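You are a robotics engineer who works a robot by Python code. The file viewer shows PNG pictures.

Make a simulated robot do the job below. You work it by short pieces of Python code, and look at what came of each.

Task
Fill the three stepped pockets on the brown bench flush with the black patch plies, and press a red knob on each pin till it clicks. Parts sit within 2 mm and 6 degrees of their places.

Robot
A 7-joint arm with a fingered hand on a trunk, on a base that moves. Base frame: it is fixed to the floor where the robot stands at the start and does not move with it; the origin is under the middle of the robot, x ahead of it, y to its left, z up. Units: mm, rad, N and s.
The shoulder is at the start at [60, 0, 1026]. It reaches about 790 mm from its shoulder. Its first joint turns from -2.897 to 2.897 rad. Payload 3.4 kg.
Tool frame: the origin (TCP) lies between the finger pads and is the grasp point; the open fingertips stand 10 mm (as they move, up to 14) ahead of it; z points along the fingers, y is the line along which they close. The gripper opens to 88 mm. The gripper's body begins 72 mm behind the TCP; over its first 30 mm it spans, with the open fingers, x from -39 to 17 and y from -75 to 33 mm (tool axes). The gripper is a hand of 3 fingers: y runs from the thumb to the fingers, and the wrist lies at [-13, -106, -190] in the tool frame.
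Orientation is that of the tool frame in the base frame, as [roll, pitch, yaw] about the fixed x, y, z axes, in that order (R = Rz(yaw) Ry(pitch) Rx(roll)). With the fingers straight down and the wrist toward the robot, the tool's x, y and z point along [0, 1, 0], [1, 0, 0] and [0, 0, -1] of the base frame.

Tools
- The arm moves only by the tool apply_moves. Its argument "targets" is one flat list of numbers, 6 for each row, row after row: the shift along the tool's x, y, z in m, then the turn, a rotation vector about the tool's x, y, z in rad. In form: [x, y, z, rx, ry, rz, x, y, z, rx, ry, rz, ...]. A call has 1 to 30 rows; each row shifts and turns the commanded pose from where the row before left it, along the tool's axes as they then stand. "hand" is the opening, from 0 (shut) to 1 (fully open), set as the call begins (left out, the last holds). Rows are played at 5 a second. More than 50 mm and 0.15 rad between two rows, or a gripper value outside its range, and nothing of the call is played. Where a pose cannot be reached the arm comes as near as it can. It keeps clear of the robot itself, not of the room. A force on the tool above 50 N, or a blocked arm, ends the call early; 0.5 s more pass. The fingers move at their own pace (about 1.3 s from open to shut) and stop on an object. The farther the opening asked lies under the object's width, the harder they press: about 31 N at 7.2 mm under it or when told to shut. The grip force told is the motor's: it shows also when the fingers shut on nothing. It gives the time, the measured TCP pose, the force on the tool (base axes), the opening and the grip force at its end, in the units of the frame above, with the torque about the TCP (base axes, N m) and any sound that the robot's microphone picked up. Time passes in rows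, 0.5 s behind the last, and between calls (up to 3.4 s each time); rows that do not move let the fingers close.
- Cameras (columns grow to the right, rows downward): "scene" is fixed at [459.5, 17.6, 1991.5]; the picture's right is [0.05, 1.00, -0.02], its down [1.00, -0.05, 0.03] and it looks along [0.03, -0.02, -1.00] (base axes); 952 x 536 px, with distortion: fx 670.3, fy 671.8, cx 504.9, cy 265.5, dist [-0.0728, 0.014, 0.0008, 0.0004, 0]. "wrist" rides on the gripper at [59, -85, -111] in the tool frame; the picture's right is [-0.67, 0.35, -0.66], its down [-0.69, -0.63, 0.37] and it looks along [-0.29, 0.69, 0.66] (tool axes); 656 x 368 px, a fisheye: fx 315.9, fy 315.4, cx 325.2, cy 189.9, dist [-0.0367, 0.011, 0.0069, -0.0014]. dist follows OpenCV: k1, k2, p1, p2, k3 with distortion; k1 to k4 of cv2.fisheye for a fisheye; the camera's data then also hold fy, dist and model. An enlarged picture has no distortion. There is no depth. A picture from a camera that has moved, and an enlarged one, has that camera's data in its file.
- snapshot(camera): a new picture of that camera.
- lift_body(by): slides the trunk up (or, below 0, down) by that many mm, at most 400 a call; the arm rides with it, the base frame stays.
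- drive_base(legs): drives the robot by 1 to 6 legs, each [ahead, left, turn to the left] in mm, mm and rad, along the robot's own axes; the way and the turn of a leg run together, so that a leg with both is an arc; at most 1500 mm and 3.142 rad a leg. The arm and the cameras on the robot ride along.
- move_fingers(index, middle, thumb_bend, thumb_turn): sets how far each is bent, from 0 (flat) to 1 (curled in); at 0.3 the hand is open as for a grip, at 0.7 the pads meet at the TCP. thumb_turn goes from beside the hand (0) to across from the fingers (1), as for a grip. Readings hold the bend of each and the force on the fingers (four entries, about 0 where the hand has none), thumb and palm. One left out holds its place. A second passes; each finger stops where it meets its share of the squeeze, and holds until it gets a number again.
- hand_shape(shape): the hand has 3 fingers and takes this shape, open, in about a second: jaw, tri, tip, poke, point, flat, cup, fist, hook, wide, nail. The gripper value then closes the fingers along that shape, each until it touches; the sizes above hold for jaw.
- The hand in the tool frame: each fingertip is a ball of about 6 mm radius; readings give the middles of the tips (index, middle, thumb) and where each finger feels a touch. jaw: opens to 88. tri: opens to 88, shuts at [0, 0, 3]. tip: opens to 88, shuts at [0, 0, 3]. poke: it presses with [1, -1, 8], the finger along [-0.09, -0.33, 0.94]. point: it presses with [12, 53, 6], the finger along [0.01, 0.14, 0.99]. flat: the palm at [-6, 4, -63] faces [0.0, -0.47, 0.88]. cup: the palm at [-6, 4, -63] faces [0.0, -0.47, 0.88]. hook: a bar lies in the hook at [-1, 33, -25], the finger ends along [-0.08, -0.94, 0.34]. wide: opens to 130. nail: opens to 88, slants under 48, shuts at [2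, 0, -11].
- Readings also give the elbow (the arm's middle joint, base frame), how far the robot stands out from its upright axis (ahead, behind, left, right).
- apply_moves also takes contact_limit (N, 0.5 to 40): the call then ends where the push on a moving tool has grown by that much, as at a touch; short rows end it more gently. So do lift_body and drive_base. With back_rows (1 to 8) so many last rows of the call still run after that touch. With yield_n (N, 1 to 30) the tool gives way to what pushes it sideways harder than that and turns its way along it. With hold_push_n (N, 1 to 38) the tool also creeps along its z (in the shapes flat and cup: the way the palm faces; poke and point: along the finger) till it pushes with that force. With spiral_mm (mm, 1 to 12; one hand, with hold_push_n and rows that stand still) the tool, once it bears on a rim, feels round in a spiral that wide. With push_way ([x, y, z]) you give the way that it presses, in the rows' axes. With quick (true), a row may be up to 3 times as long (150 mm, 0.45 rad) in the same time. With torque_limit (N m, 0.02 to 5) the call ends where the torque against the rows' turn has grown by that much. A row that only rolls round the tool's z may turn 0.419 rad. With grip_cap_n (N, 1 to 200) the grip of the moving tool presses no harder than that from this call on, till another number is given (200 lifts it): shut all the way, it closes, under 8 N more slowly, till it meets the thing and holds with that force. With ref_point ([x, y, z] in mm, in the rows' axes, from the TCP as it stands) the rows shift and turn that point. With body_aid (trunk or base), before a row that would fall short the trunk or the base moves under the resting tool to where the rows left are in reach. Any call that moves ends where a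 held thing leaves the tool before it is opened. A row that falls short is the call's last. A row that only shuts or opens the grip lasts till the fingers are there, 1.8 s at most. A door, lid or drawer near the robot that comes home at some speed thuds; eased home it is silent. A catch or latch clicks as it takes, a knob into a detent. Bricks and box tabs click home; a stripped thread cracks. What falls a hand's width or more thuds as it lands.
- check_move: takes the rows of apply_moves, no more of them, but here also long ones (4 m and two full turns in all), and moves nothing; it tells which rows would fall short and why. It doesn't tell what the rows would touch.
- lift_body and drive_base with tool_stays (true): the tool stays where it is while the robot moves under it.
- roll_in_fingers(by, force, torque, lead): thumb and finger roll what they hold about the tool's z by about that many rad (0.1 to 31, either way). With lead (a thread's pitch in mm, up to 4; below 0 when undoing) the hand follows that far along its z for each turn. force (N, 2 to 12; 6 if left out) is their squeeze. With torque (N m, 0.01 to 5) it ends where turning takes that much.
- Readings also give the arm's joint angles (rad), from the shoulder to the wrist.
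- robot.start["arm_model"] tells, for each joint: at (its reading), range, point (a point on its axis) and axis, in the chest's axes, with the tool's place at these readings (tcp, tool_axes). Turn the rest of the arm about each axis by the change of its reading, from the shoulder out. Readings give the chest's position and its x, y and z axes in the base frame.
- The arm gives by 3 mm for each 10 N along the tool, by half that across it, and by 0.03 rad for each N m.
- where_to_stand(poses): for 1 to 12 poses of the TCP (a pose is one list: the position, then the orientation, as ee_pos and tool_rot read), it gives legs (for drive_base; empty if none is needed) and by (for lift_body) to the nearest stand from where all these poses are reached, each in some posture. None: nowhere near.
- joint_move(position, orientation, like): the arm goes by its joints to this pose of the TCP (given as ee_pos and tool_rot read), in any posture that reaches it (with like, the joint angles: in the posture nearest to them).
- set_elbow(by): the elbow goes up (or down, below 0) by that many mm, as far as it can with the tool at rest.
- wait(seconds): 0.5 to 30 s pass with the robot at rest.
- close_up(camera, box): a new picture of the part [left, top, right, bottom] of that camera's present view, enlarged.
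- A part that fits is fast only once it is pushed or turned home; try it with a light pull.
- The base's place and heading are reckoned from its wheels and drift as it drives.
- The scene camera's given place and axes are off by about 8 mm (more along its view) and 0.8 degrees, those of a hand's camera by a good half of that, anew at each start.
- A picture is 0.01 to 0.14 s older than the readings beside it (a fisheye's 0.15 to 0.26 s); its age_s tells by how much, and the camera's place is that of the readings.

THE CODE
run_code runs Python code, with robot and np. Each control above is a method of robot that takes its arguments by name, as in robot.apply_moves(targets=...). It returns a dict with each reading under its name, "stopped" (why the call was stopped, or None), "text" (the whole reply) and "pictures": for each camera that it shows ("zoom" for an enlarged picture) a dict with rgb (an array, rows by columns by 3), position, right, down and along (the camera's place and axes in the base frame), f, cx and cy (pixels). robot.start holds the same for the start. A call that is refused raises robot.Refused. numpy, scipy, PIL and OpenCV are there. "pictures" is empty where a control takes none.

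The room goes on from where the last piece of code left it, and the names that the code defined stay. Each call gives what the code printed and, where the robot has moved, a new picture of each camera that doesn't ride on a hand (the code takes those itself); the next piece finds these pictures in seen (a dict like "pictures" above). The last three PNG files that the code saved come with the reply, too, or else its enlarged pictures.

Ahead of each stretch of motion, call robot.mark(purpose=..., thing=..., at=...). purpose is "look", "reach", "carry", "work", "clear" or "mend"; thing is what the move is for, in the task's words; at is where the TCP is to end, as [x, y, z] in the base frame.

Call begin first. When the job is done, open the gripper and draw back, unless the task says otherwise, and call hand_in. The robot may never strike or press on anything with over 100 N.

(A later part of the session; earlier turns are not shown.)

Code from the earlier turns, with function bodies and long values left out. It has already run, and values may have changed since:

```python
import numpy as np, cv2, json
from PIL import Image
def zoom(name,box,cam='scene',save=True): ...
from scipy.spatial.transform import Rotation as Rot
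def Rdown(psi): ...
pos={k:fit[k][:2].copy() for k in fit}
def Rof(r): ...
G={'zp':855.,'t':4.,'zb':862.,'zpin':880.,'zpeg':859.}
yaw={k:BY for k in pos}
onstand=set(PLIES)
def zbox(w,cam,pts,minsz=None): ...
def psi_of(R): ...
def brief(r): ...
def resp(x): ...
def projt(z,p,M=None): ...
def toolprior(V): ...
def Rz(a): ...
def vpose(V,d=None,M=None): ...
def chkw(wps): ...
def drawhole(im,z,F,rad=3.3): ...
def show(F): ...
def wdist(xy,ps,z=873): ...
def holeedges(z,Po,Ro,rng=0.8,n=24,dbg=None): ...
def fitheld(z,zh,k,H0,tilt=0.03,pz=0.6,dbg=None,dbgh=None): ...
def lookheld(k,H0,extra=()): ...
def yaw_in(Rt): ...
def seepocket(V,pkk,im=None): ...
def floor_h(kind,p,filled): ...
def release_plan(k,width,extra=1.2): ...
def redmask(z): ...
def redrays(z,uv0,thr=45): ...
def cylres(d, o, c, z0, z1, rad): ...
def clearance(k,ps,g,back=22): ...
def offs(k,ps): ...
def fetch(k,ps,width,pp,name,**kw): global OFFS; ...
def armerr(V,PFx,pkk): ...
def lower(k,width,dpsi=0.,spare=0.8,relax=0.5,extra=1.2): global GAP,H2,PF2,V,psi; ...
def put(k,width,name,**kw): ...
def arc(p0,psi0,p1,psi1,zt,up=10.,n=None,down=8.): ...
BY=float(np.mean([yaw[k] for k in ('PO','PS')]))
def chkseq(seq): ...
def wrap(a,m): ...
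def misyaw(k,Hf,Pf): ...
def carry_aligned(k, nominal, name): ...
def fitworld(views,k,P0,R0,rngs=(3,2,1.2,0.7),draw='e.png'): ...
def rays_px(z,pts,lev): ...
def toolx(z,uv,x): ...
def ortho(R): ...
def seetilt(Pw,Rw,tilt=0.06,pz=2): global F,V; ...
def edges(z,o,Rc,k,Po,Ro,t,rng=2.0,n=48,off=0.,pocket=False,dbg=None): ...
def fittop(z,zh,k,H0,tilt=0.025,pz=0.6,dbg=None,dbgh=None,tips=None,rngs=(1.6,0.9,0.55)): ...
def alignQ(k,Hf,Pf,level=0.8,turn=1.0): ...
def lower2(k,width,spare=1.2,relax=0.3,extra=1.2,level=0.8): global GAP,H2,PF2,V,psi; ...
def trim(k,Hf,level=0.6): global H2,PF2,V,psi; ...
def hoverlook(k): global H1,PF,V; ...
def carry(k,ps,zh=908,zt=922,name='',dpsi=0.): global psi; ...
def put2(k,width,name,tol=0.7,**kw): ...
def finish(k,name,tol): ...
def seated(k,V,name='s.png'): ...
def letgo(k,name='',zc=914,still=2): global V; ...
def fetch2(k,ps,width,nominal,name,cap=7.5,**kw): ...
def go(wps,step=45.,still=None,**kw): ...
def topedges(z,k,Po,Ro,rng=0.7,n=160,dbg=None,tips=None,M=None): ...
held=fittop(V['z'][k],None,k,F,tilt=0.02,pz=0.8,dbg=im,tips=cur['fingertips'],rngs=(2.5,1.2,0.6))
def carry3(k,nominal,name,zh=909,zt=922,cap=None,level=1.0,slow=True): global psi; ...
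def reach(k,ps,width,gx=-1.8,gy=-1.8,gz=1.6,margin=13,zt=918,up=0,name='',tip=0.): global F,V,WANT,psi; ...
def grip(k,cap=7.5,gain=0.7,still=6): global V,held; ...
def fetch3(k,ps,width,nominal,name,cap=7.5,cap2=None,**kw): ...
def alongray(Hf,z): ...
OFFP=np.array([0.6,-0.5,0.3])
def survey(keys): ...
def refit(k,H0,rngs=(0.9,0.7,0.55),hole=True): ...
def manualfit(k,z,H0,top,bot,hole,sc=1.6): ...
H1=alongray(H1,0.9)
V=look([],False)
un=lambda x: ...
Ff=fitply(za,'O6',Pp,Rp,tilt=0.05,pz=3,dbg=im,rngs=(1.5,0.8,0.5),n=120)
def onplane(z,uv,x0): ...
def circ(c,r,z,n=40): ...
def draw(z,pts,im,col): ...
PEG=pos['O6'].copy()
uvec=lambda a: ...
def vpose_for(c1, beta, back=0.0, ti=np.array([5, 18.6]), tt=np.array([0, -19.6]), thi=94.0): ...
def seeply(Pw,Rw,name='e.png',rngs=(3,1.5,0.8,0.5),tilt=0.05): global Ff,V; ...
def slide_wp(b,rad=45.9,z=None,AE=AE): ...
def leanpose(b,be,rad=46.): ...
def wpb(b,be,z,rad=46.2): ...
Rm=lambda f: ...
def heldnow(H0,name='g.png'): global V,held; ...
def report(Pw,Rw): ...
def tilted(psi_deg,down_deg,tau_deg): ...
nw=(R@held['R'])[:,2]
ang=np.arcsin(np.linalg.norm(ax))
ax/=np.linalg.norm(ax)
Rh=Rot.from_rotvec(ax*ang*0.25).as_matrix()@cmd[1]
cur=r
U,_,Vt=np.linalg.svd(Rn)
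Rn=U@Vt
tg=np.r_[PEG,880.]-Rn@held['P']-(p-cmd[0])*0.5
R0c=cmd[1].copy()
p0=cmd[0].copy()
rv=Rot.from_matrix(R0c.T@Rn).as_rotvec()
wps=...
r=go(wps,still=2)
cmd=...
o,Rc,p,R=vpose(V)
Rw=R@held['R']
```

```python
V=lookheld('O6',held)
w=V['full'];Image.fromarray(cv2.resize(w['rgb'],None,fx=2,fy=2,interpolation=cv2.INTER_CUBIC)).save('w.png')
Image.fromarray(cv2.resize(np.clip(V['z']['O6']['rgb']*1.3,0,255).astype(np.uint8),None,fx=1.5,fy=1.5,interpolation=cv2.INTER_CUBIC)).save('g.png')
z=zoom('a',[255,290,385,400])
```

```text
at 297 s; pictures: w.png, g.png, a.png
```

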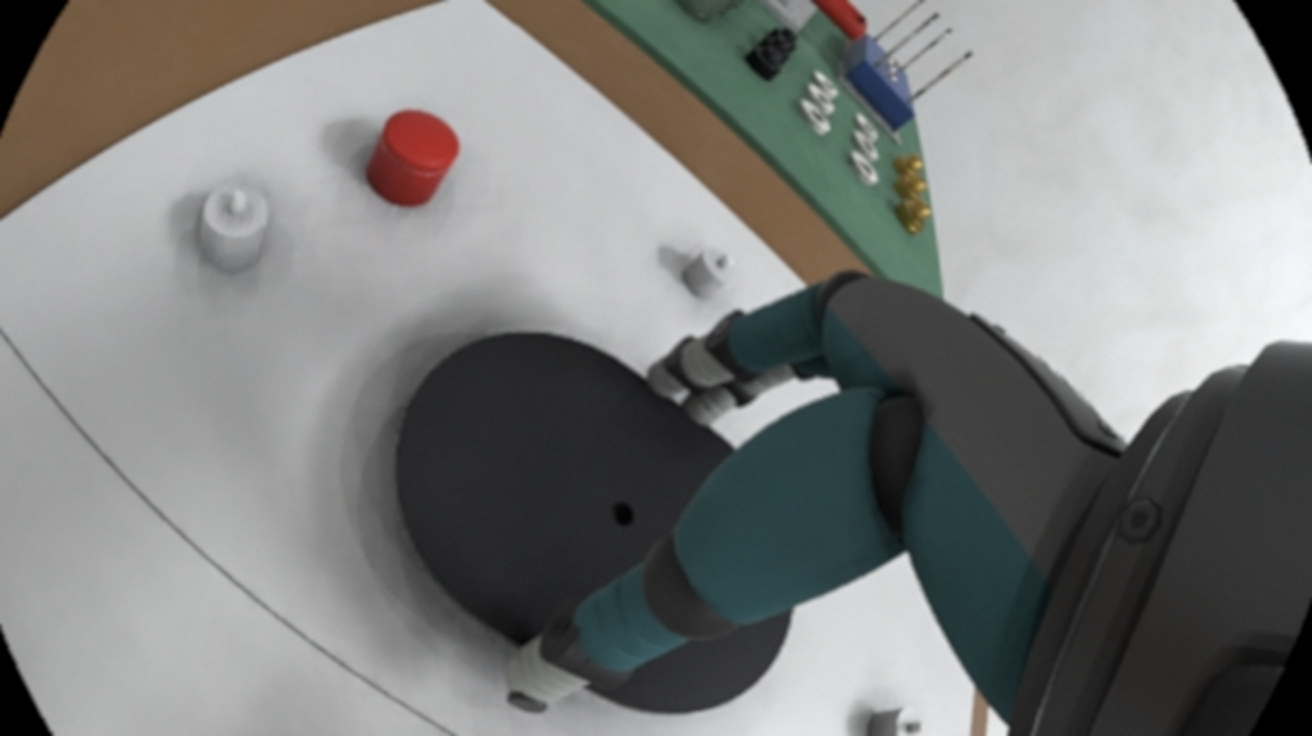

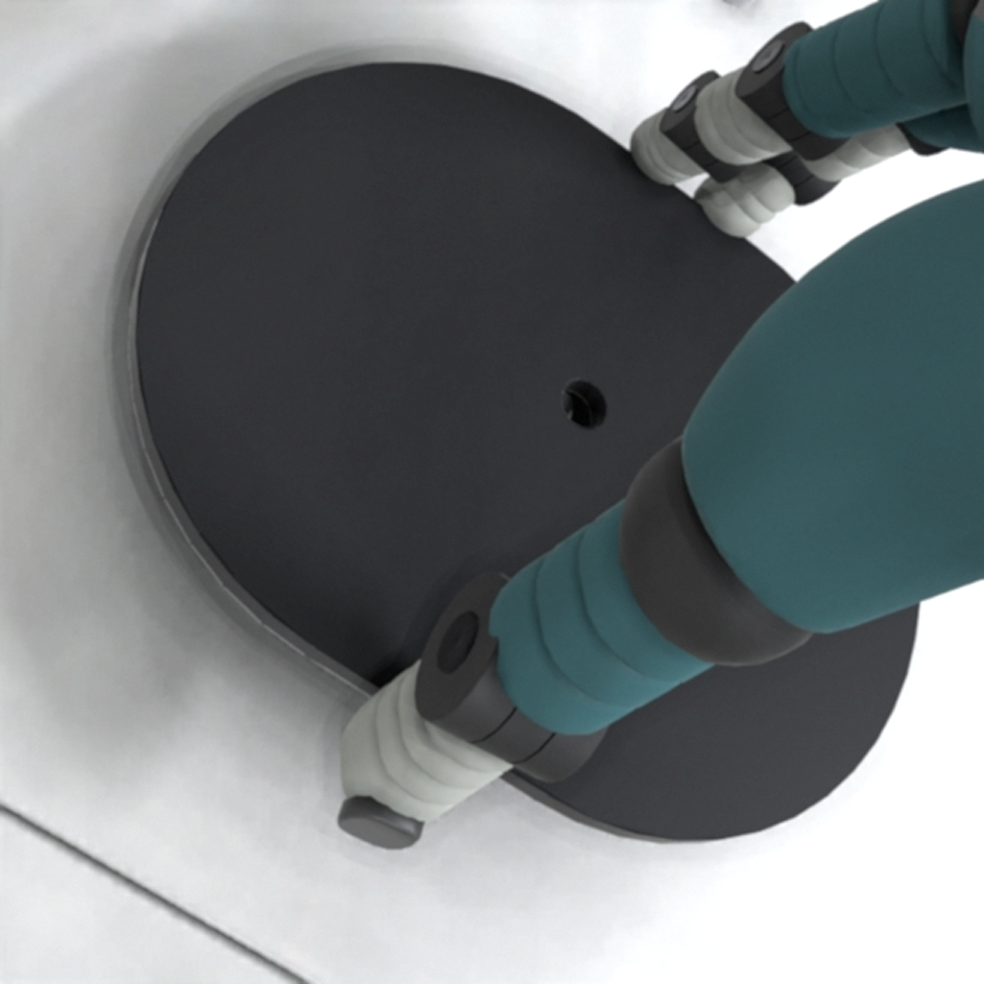

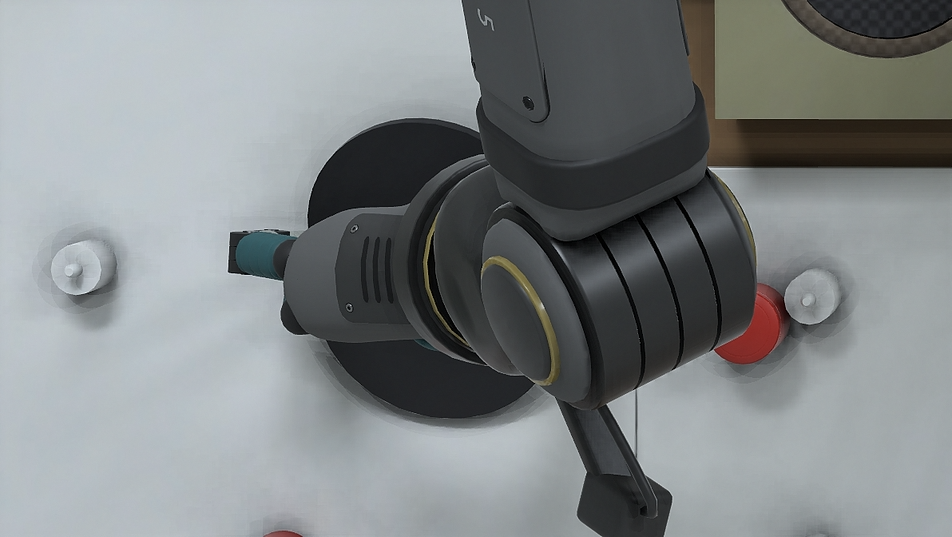

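```python
heldnow(held);o,Rc,p,R=vpose(V);Pw=p+R@held['P'];Rw=R@held['R'];print('hole bottom',Pw-3.9*Rw[:,2],'p-cmd',p-cmd[0],toolprior(V)[2])
tl=[]
for kk in ('S3','O4','C4'):
    b=zbox(V['full'],'wrist',np.r_[pos[kk],864][None],minsz=56)
    if b is None: continue
    z=robot.close_up(camera='wrist',box=b)['pictures']['zoom'];c=pos[kk]
    im=np.clip((z['rgb'].astype(float)-70)*1.7,0,255).astype(np.uint8)
    draw(z,circ(c,9,867.5),im,(255,0,0));draw(z,circ(c,9,854),im,(0,0,255));draw(z,circ(c,2.5,867.5,20),im,(0,160,0));draw(z,circ(c,1.6,872.6,12),im,(255,0,255));tl.append(im)
    q=projt(z,(np.array([np.r_[c,867.5],np.r_[c+[1,0],867.5],np.r_[c+[0,1],867.5],np.r_[c,868.5]])-p)@R);print(kk,q[0],'per mm x,y,z',q[1:]-q[0])
Image.fromarray(np.hstack(tl)).save('t.png')
```

```text
sil P [-0.9  -0.71  2.76] x [ 0.06  0.05  0.03  0.86  1.97 -1.63] sd [0.06 0.08 0.12 2.61 3.66 6.24] n 55 rms 0.21
held P [-0.93 -0.77  2.73] x [-0.04 -0.06 -0.03 -0.9  -1.77  1.13] sd [0.03 0.04 0.07 1.28 1.84 2.62] n 111 rms 0.22 [  1.21 -11.35  -0.26]
hole bottom [ 600.09 -342.02  874.51] p-cmd [-0.52  2.04 -0.67] (array([ 599.8, -342.6,  881.8]), array([ 601.57, -342.62,  880.43]), array([ 601.99, -343.09,  881.4 ]))
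S3 [359.29 327.89] per mm x,y,z [[-14.    -9.95]
 [-12.13   6.33]
 [  0.84  -9.59]]
O4 [343.02 320.82] per mm x,y,z [[-7.   -6.31]
 [-1.98  5.24]
 [ 6.53 -5.5 ]]
at 297 s; pictures: g.png, t.png
```

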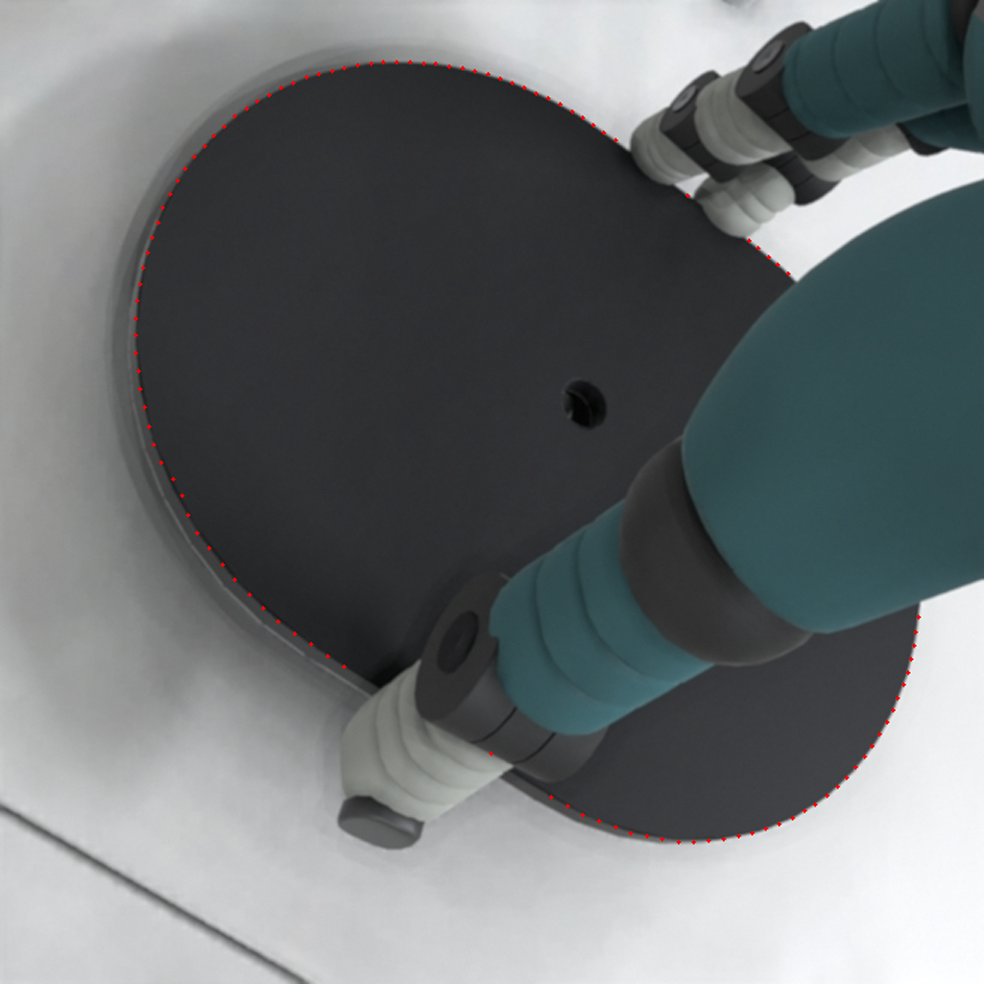

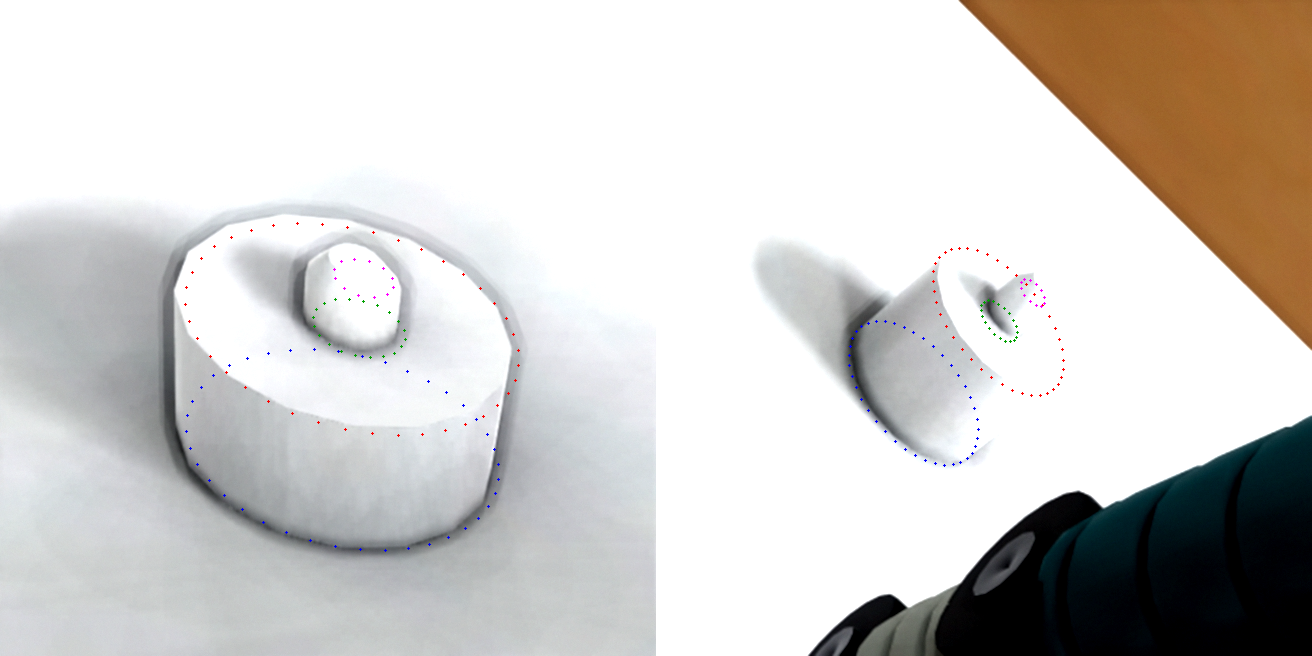

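```python
p0=cmd[0].copy();d=np.array([1.5,-1.3,0])
robot.mark(purpose='mend',thing='largest oval patch ply',at=[float(x) for x in p0+d+[0,0,-6.3]])
r=go([(*(p0+d+[0,0,-0.5]),cmd[1]),(*(p0+d+[0,0,-3.3]),cmd[1]),(*(p0+d+[0,0,-6.3]),cmd[1])],still=2)
if r['stopped']: cmd=[np.array(r['ee_pos']),Rof(r)]
V=lookheld('O6',held)
Image.fromarray(cv2.resize(np.clip(V['z']['O6']['rgb']*1.3,0,255).astype(np.uint8),None,fx=1.5,fy=1.5,interpolation=cv2.INTER_CUBIC)).save('g.png')
```

```text
t 298.7 pos [602.0, -343.9, 876.9] rot [3.116, -0.093, -0.07] F [-0.1, 2.8, 4.7] gap 78.7 gf 2.8 tips [[5.1, 43.8, 3.9], [-8.6, 42.6, 3.4], [-0.5, -47.9, 2.0]] q [-1.864, -0.855, -2.119, 1.667, -1.555, 1.173, 1.986] elbow [293.0, -203.5, 1181.6] chestz 1024 stop None | ['mean force: [-0.61, 3.31, 5.0]', 'finger forces: [0.4, 2.5, 0.0, 0.0, 3.3, 0.0]', 'touch: [[4.5, 42.4, 8.7], [-8.2, 41.6, 7.6], [0.0, -41.8, 0.3]]', "joints allow a turn about the tool's z of: [1.396, -2.967]"]
   err [-1.14  2.2   1.32] mrad [-0.78  2.49 -3.71]
at 299 s; pictures: scene, g.png
```

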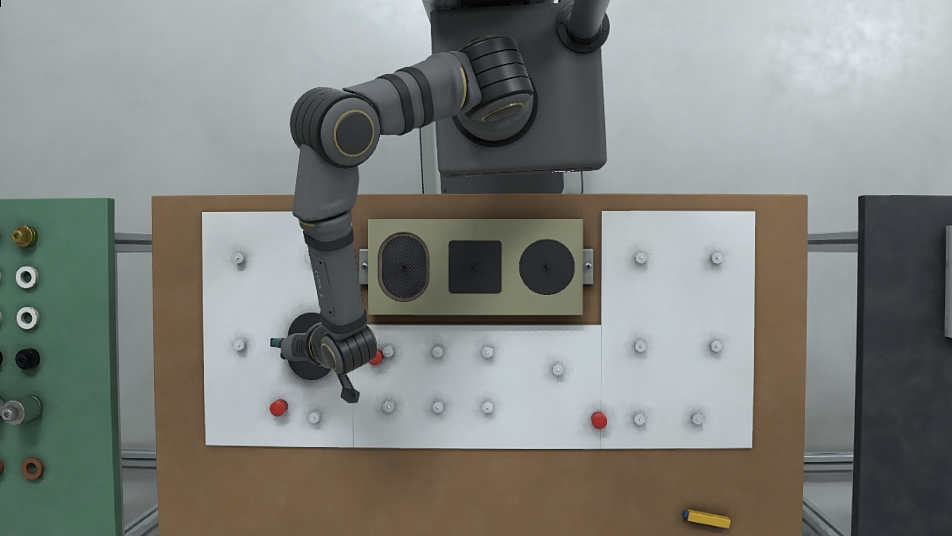

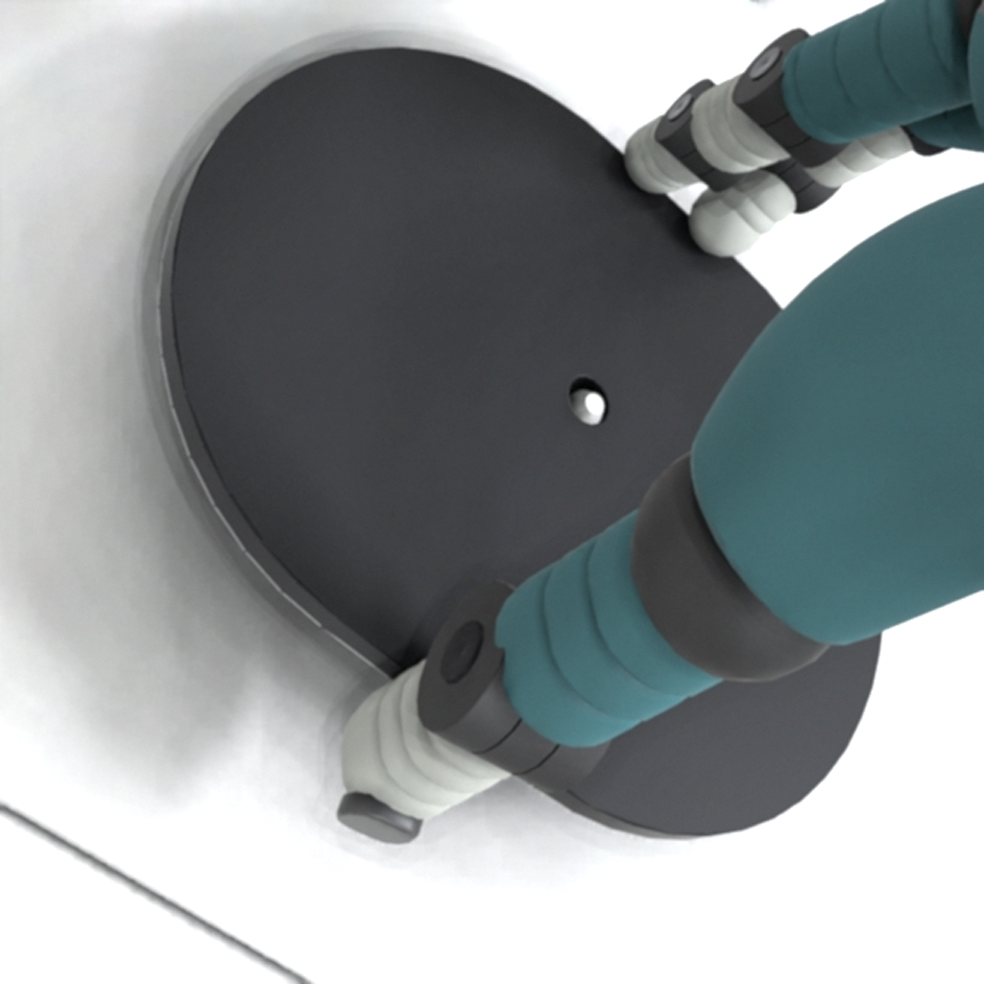

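```python
r=go([],still=4,hand=93/130)
if r['stopped']: cmd=[np.array(r['ee_pos']),Rof(r)]
Pw,Rw=seeply(np.r_[PEG,G['zp']],Rz(BY),rngs=(4,2.5,1.5,0.8,0.5),tilt=0.02);print(vpose(V)[2]-cmd[0])
```

```text
t 301.4 pos [602.5, -343.5, 877.4] rot [3.117, -0.094, -0.068] F [-0.8, 0.3, 0.4] gap 91.5 gf 0.0 tips [[5.0, 48.9, 3.1], [-9.3, 52.3, 1.5], [-0.5, -52.9, -0.7]] q [-1.862, -0.853, -2.117, 1.669, -1.553, 1.173, 1.986] elbow [293.0, -203.5, 1181.6] chestz 1024 stop None | ['mean force: [0.01, 0.46, 0.21]', 'finger forces: [0.1, 0.1, 0.0, 0.0, 0.0, 0.0]', "joints allow a turn about the tool's z of: [1.396, -2.967]"]
   err [-0.64  2.6   1.82] mrad [ 0.15  1.43 -1.61]
in tool P [-1.82  0.42  4.47] x [  0.82   0.11  -1.22   0.12  -0.66 -44.4 ] sd [0.05 0.09 0.12 2.41 3.61 6.19] n 62 rms 0.25
centre [ 601.93 -343.9   872.71] yaw -5.5 tilt 0.0 downhill -174 c1 [ 587.   -342.46] r 14.3 bearing 174.8 theta -90.3 edge to peg axis 42.9 lowest 868.8 tcp [ 603.36 -343.46  877.33]
tips in ply frame [[  7.89 -48.23   3.23]
 [ -6.41 -51.98   3.58]
 [ -0.51  53.44   3.92]]
[0.23 2.65 1.75]
at 301 s; pictures: scene, e.png
```

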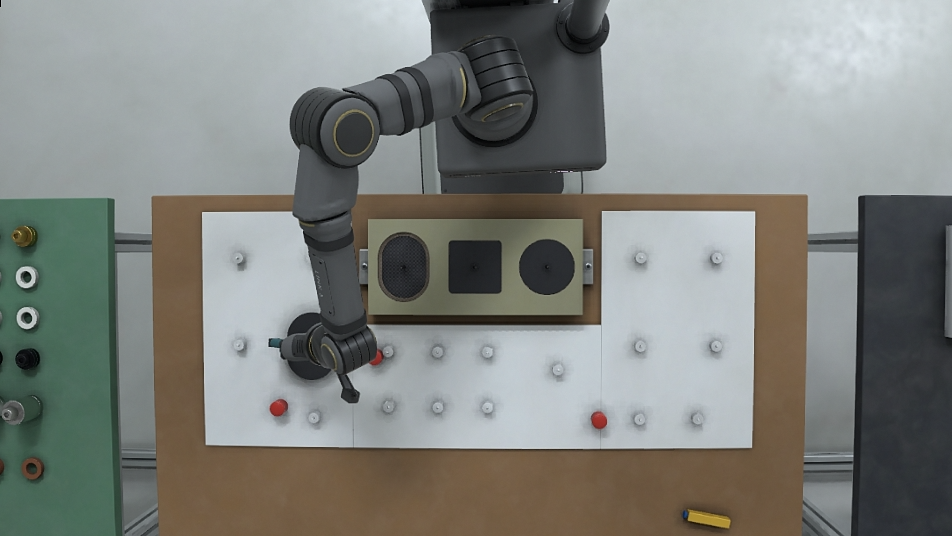

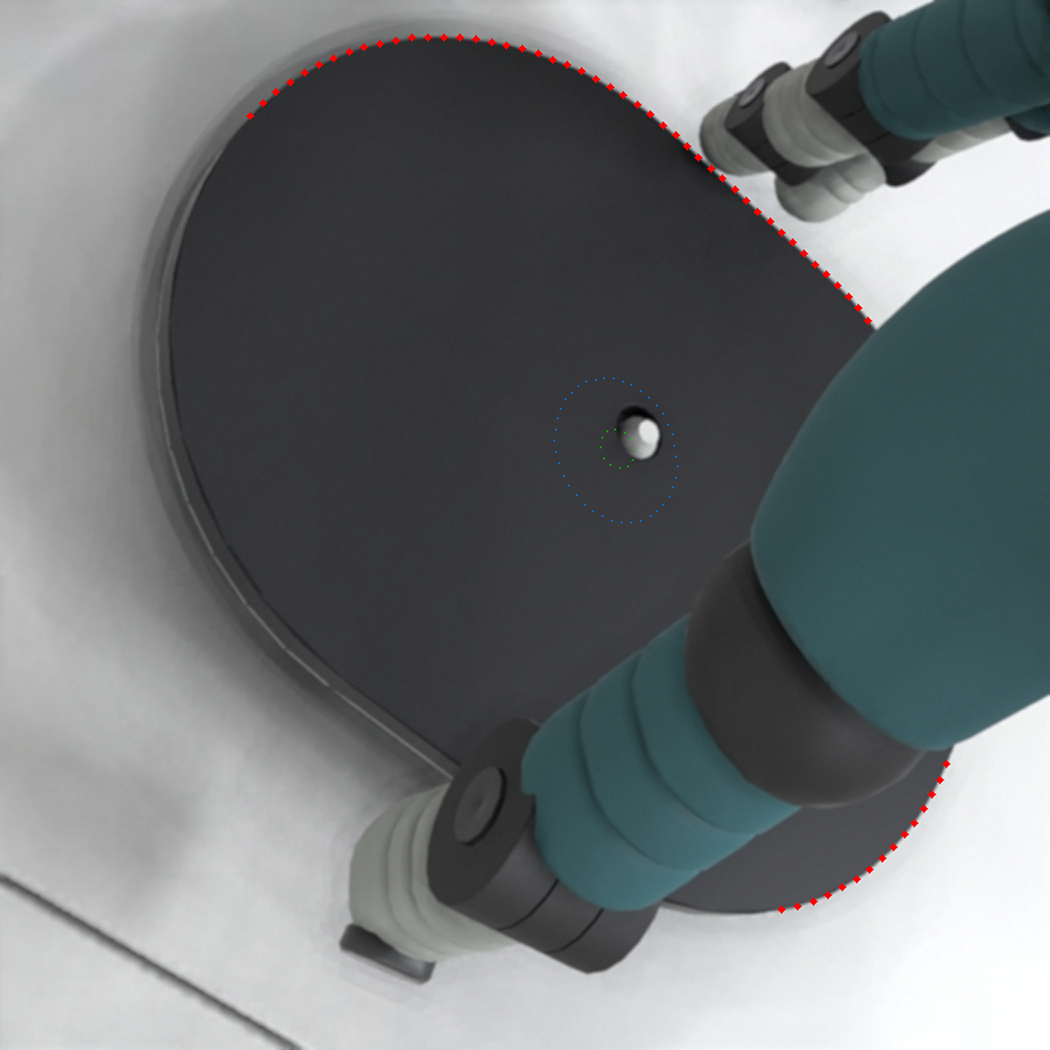

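```python
o,Rc,p,R=vpose(V)
WANT=np.array([-1.5,1.0,-2.2]);Tl=Rot.from_rotvec([-0.009,0,0]).as_matrix()
yaw['O6']=np.radians(-5.5)
Pn=np.array([601.7,-344.4,871.9])
Rg=Rdown(yaw['O6'])@Tl;tg=Pn-Rg@WANT
err=(p-cmd[0])*[0.6,0.6,0.3];Rn=Rg@R.T@cmd[1]
R0c=cmd[1].copy();p0=cmd[0].copy();rv=Rot.from_matrix(R0c.T@Rn).as_rotvec();tg=tg-err
wps=[(*p0,R0c),(*p0,R0c)]+[(*(p0+(tg-p0)*[f,f,g]),R0c@Rot.from_rotvec(rv*h).as_matrix()) for f,g,h in ((0.6,0.2,0.5),(1,0.6,1),(1,1,1))]
print(np.array([x[:3] for x in wps]))
robot.mark(purpose='mend',thing='largest oval patch ply',at=[float(x) for x in tg])
r=go(wps,still=2,hand=102/130,contact_limit=4);psi=psi_of(cmd[1])
if r['stopped']: cmd=[np.array(r['ee_pos']),Rof(r)]
Pw,Rw=seeply(Pn,Rz(yaw['O6']),rngs=(3,1.5,0.8,0.5),tilt=0.01);print(vpose(V)[2]-cmd[0])
F=fittop(V['z']['O6'],None,'O6',Ff,tilt=0.005,pz=1.0,tips=cur['fingertips'],rngs=(0.9,0.7,0.5));print(show(F),np.degrees(Rot.from_matrix(F['R']@np.diag([1,-1,-1.])).as_rotvec()))
print('top at thumb, fingers',(F['P']+F['R']@[0,43,0]),(F['P']+F['R']@[0,-43,0]))
```

```text
[[ 603.14 -346.1   875.58]
 [ 603.14 -346.1   875.58]
 [ 603.15 -345.54  874.3 ]
 [ 603.15 -345.16  871.73]
 [ 603.15 -345.16  869.17]]
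t 308.2 pos [604.2, -343.9, 869.3] rot [3.134, -0.001, -0.096] F [0.4, 0.5, 0.3] gap 97.8 gf 0.1 tips [[5.4, 54.1, 0.2], [-9.2, 57.0, -0.1], [-0.6, -57.5, -1.4]] q [-1.937, -0.915, -2.145, 1.559, -1.51, 1.272, 1.901] elbow [310.7, -207.1, 1169.1] chestz 1024 stop None | ['mean force: [-0.05, 0.09, 0.13]', 'finger forces: [0.0, 0.0, 0.0, 0.0, 0.0, 0.0]', "joints allow a turn about the tool's z of: [1.047, -2.793]"]
   err [1.05 1.26 0.13] mrad [ 0.57  0.86 -1.84]
in tool P [-2.01  0.22 -3.24] x [-0.2  -0.38 -0.55  6.19 -4.38  4.21] sd [0.03 0.09 0.13 1.7  3.26 6.25] n 64 rms 0.34
centre [ 601.54 -344.    872.44] yaw -5.3 tilt 0.4 downhill -131 c1 [ 586.61 -342.62] r 14.7 bearing 175.5 theta -90.8 edge to peg axis 42.8 lowest 868.2 tcp [ 603.56 -344.    869.21]
tips in ply frame [[  7.23 -53.95  -2.81]
 [ -7.38 -56.8   -2.4 ]
 [  1.58  57.68  -2.55]]
[0.41 1.16 0.04]
P [-1.93  0.2  -3.2 ] x [ 0.09 -0.01  0.04 -0.46  2.6  -5.34] sd [0.03 0.05 0.09 1.48 1.66 3.67] n 110 rms 0.38 [0.68 0.12 0.13]
top at thumb, fingers [ -1.83 -42.79  -3.71] [-2.02 43.2  -2.68]
at 308 s; pictures: scene, e.png
```

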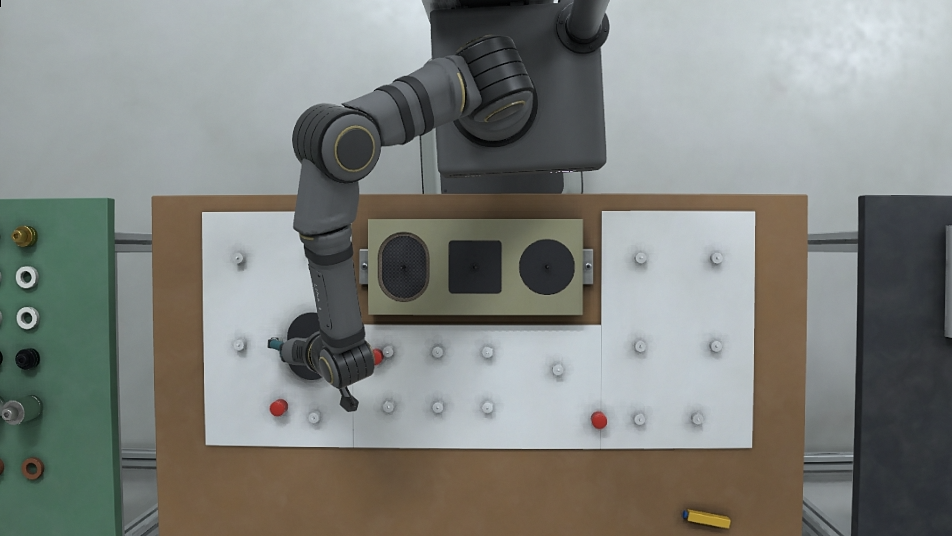

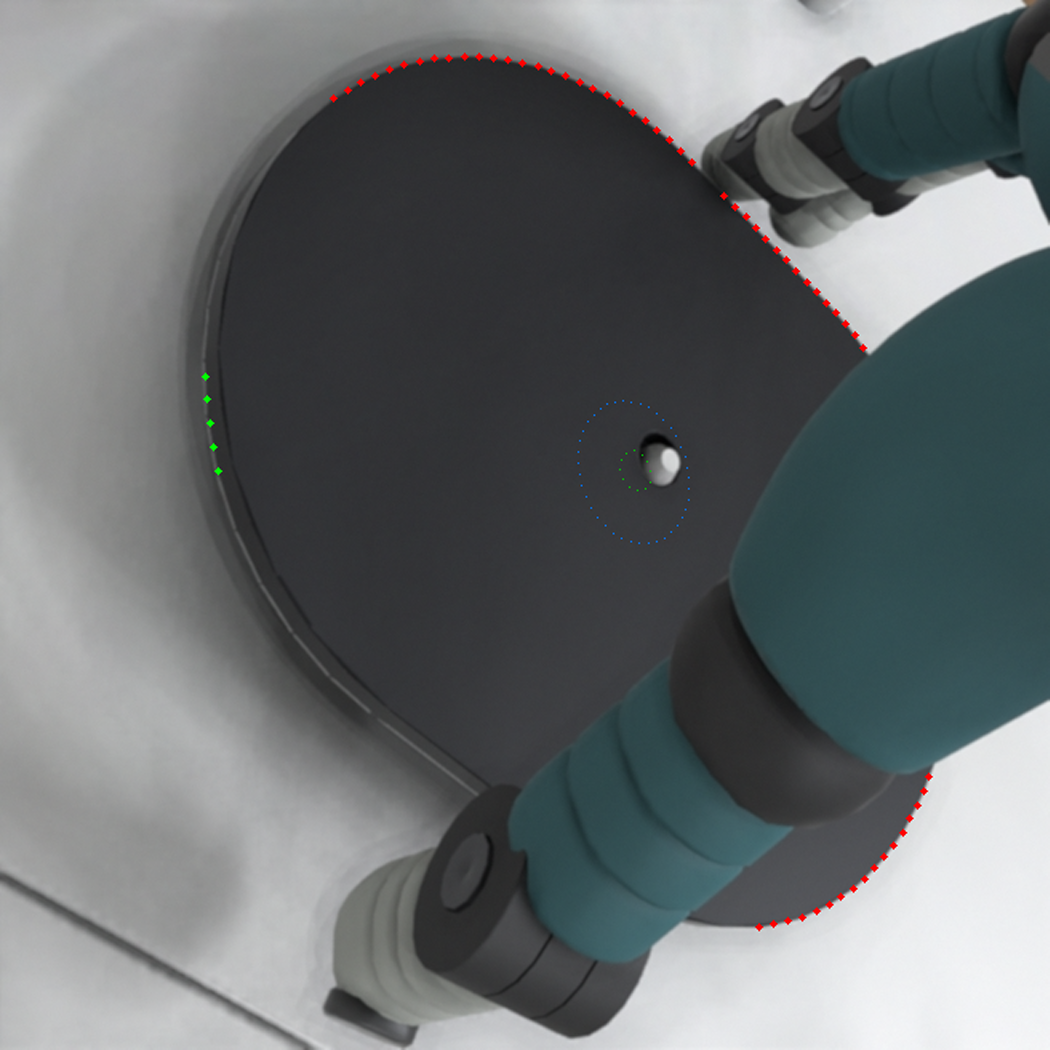

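```python
r=go([],still=6,hand=0.0,grip_cap_n=7.5)
heldnow(F);print(cur['bend']);print('top at thumb, fingers',(held['P']+held['R']@[0,43,0]),(held['P']+held['R']@[0,-43,0]))
```

```text
t 310.0 pos [603.9, -344.2, 869.5] rot [3.134, -0.001, -0.095] F [-0.7, -1.3, 0.9] gap 82.2 gf 7.4 tips [[4.8, 46.9, 3.1], [-7.9, 45.5, 3.0], [0.0, -50.6, 1.0]] q [-1.936, -0.913, -2.145, 1.559, -1.51, 1.271, 1.902] elbow [310.7, -207.1, 1169.1] chestz 1024 stop None | ['mean force: [0.11, -1.22, 0.79]', 'finger forces: [5.3, 2.7, 0.0, 0.0, 7.1, 0.0]', 'touch: [[4.6, 41.4, -2.5], [-9.4, 41.9, 1.8], [0.4, -44.3, -3.3]]', "joints allow a turn about the tool's z of: [1.047, -2.793]"]
   err [0.75 0.96 0.33] mrad [ 0.57  0.86 -0.84]
sil P [-2.08 -1.21 -2.99] x [-0.15 -1.41  0.2  15.42 12.1  19.45] sd [0.03 0.07 0.12 1.85 2.6  5.35] n 60 rms 0.37
held P [-1.97 -1.51 -3.25] x [ 0.11 -0.3  -0.26  0.35 -3.77 10.19] sd [0.03 0.05 0.08 1.43 1.7  2.91] n 112 rms 0.36 [ 1.59 -0.34 -1.57]
[0.33, 0.34, 0.23, 0.97]
top at thumb, fingers [ -3.15 -44.48  -4.45] [-0.79 41.46 -2.06]
at 310 s; pictures: scene, g.png
```

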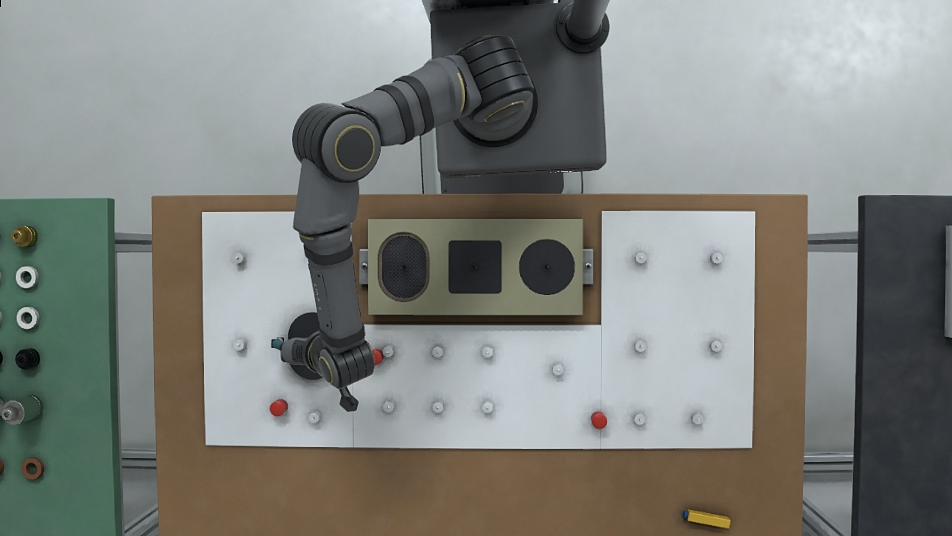

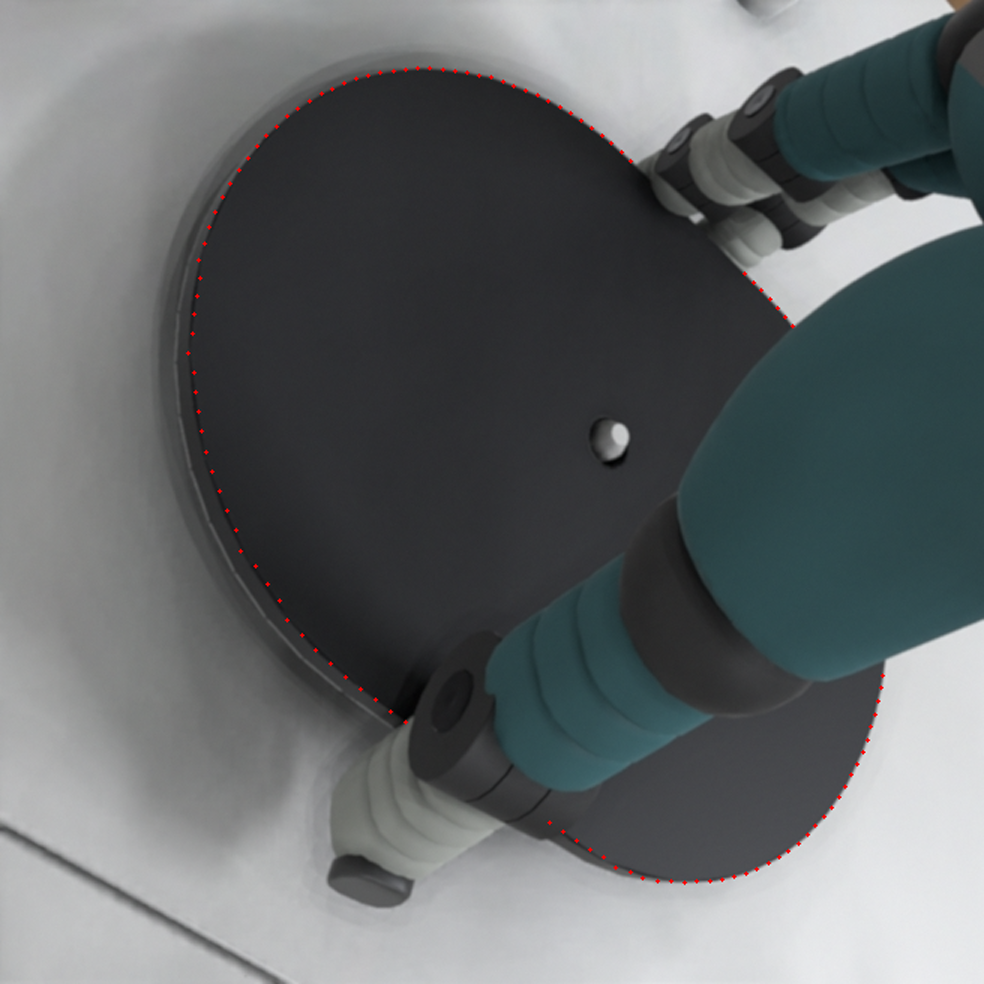

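```python
robot.mark(purpose='carry',thing='largest oval patch ply',at=[475.,-177.,890.])
r=go([(*(cmd[0]+[0,-0.8,3]),cmd[1])],still=6)
if r['stopped']: cmd=[np.array(r['ee_pos']),Rof(r)]
heldnow(held);print(cur['bend']);print('top at thumb, fingers',(held['P']+held['R']@[0,43,0]),(held['P']+held['R']@[0,-43,0]))
o,Rc,p,R=vpose(V);print(p+R@held['P'])
```

```text
t 311.5 pos [603.9, -344.0, 871.7] rot [3.134, -0.001, -0.096] F [0.4, 0.5, -0.1] gap 82.4 gf 7.4 tips [[4.8, 46.9, 3.1], [-7.9, 45.5, 3.0], [0.0, -50.6, 1.0]] q [-1.934, -0.911, -2.142, 1.559, -1.506, 1.272, 1.899] elbow [311.4, -208.0, 1170.4] chestz 1024 stop None | ['mean force: [-0.24, -0.27, -0.75]', 'finger forces: [4.8, 2.7, 0.0, 0.0, 7.0, 0.0]', 'touch: [[5.2, 42.8, -1.6], [-8.1, 42.5, 2.2], [-0.2, -43.9, -2.8]]', "joints allow a turn about the tool's z of: [1.047, -2.793]"]
   err [ 0.75  1.96 -0.47] mrad [ 0.57  0.86 -1.84]
sil P [-2.04 -1.58 -2.76] x [-0.07 -0.07  0.49  3.04 28.56 -2.53] sd [0.03 0.08 0.14 1.93 3.09 6.13] n 58 rms 0.33
held P [-1.91 -1.75 -2.58] x [ 0.13 -0.17  0.18 -7.37  4.99 -7.33] sd [0.03 0.04 0.09 1.54 1.73 3.18] n 112 rms 0.26 [ 1.31 -2.27 -1.04]
[0.33, 0.34, 0.32, 0.97]
top at thumb, fingers [ -2.67 -44.73  -3.58] [-1.14 41.23 -1.59]
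[ 601.44 -342.19  873.84]
at 312 s; pictures: scene, g.png
```

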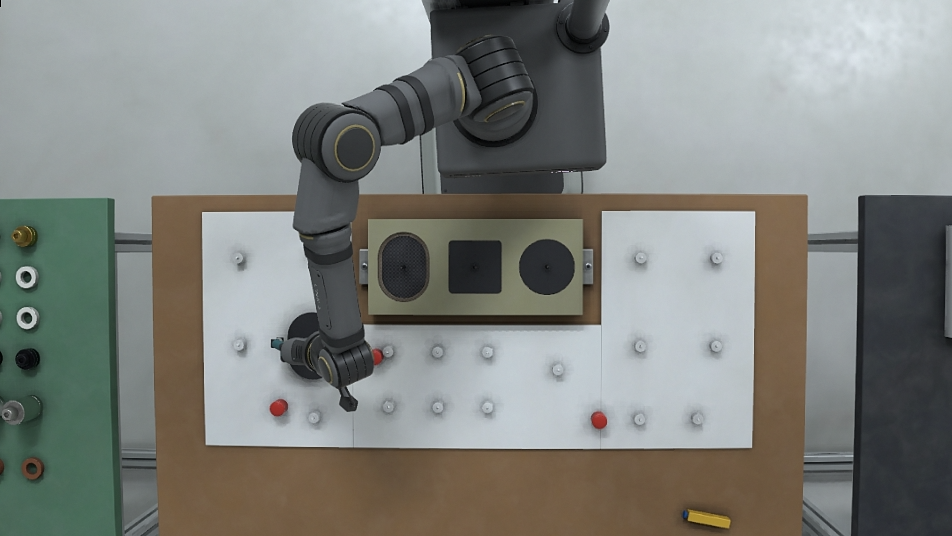

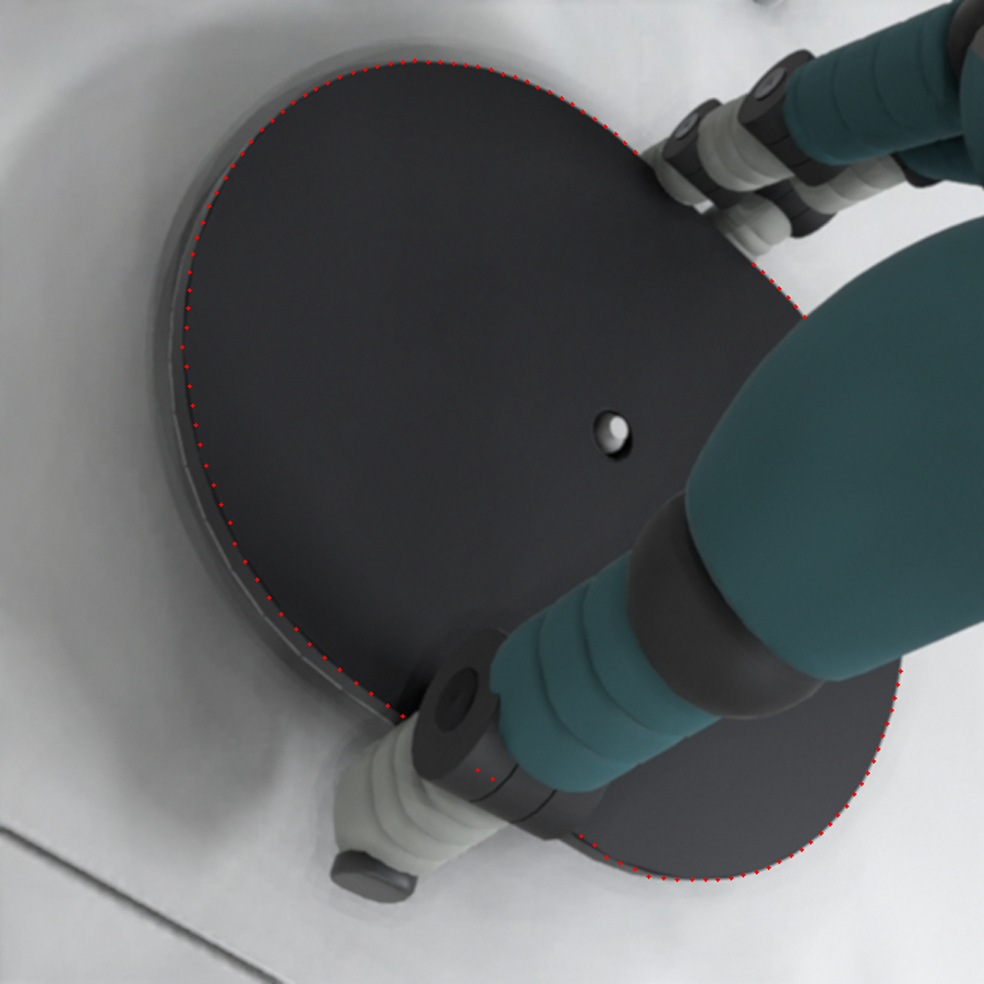

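```python
k='O6'
Rn=Rz(yaw['PO'])@held['R'].T
tgt=np.r_[pos['PO'],908.5]-Rn@held['P']-np.r_[OFFP[:2],0]
w=arc(cmd[0],0.,tgt,0.,916,up=8,down=4)
R0c=cmd[1].copy();rv=Rot.from_matrix(R0c.T@Rn).as_rotvec()
wps=[(*(cmd[0]+[0,0,3.5]),R0c)]+[(*x[:3],R0c@Rot.from_rotvec(rv*min(1,i/(len(w)-3))).as_matrix(),49.5) for i,x in enumerate(w)]
print(np.array([x[:3] for x in wps]));c=chkw(wps);assert c.startswith('every row'),c
robot.mark(purpose='carry',thing='largest oval patch ply',at=[float(tgt[0]),float(tgt[1]),890.])
r=go(wps,still=4);psi=psi_of(cmd[1])
if r['stopped']: cmd=[np.array(r['ee_pos']),Rof(r)];raise RuntimeError(r['stopped'])
onstand.discard(k);hoverlook(k)
print('top at thumb, fingers',(H1['P']+H1['R']@[0,43,0]),(H1['P']+H1['R']@[0,-43,0]))
```

```text
[[ 603.15 -345.96  875.67]
 [ 603.15 -345.96  880.17]
 [ 597.23 -338.14  902.05]
 [ 572.46 -305.48  916.  ]
 [ 544.49 -268.59  916.  ]
 [ 516.52 -231.7   916.  ]
 [ 489.93 -196.64  915.1 ]
 [ 475.96 -178.21  910.04]
 [ 475.96 -178.21  906.04]]
t 314.2 pos [475.4, -177.8, 906.7] rot [3.123, -0.038, -0.072] F [-0.3, 0.4, -1.1] gap 85.2 gf 8.3 tips [[4.8, 46.9, 3.1], [-7.9, 45.5, 3.0], [0.0, -50.6, 1.0]] q [-1.201, -0.344, -1.333, 2.412, -1.171, 1.145, 2.244] elbow [207.1, -99.4, 1274.3] chestz 1023 stop None | ['mean force: [-0.12, -0.08, -1.05]', 'finger forces: [4.1, 2.4, 0.0, 0.0, 6.3, 0.1]', 'touch: [[4.8, 41.8, -0.6], [-9.5, 42.1, 2.4], [-0.1, -44.2, -2.5]]', "joints allow a turn about the tool's z of: [1.396, -0.349]"]
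   err [-0.56  0.41  0.66] mrad [ 3.99  1.48 -2.85]
ply P [-2.03 -1.92 -2.75] x [-0.04  0.15 -0.    4.63 -0.37 -3.91] sd [0.03 0.05 0.07 1.34 1.76 3.05] n 110 rms 0.63 nh 24
pocket P [ 0.08 -1.05 24.23] x [ 1.05  0.57 -1.   -0.02 -0.12 -5.16] sd [0.02 0.05 0.23 1.43 1.36 3.05] n 47 rms 0.29
pin - hole (base) [  3.01  -1.59 -26.86] turn needed [-0.73  4.58  0.42]
top at thumb, fingers [ -2.93 -44.89  -4.19] [-1.12 41.05 -1.31]
at 314 s; pictures: scene, e.png
```

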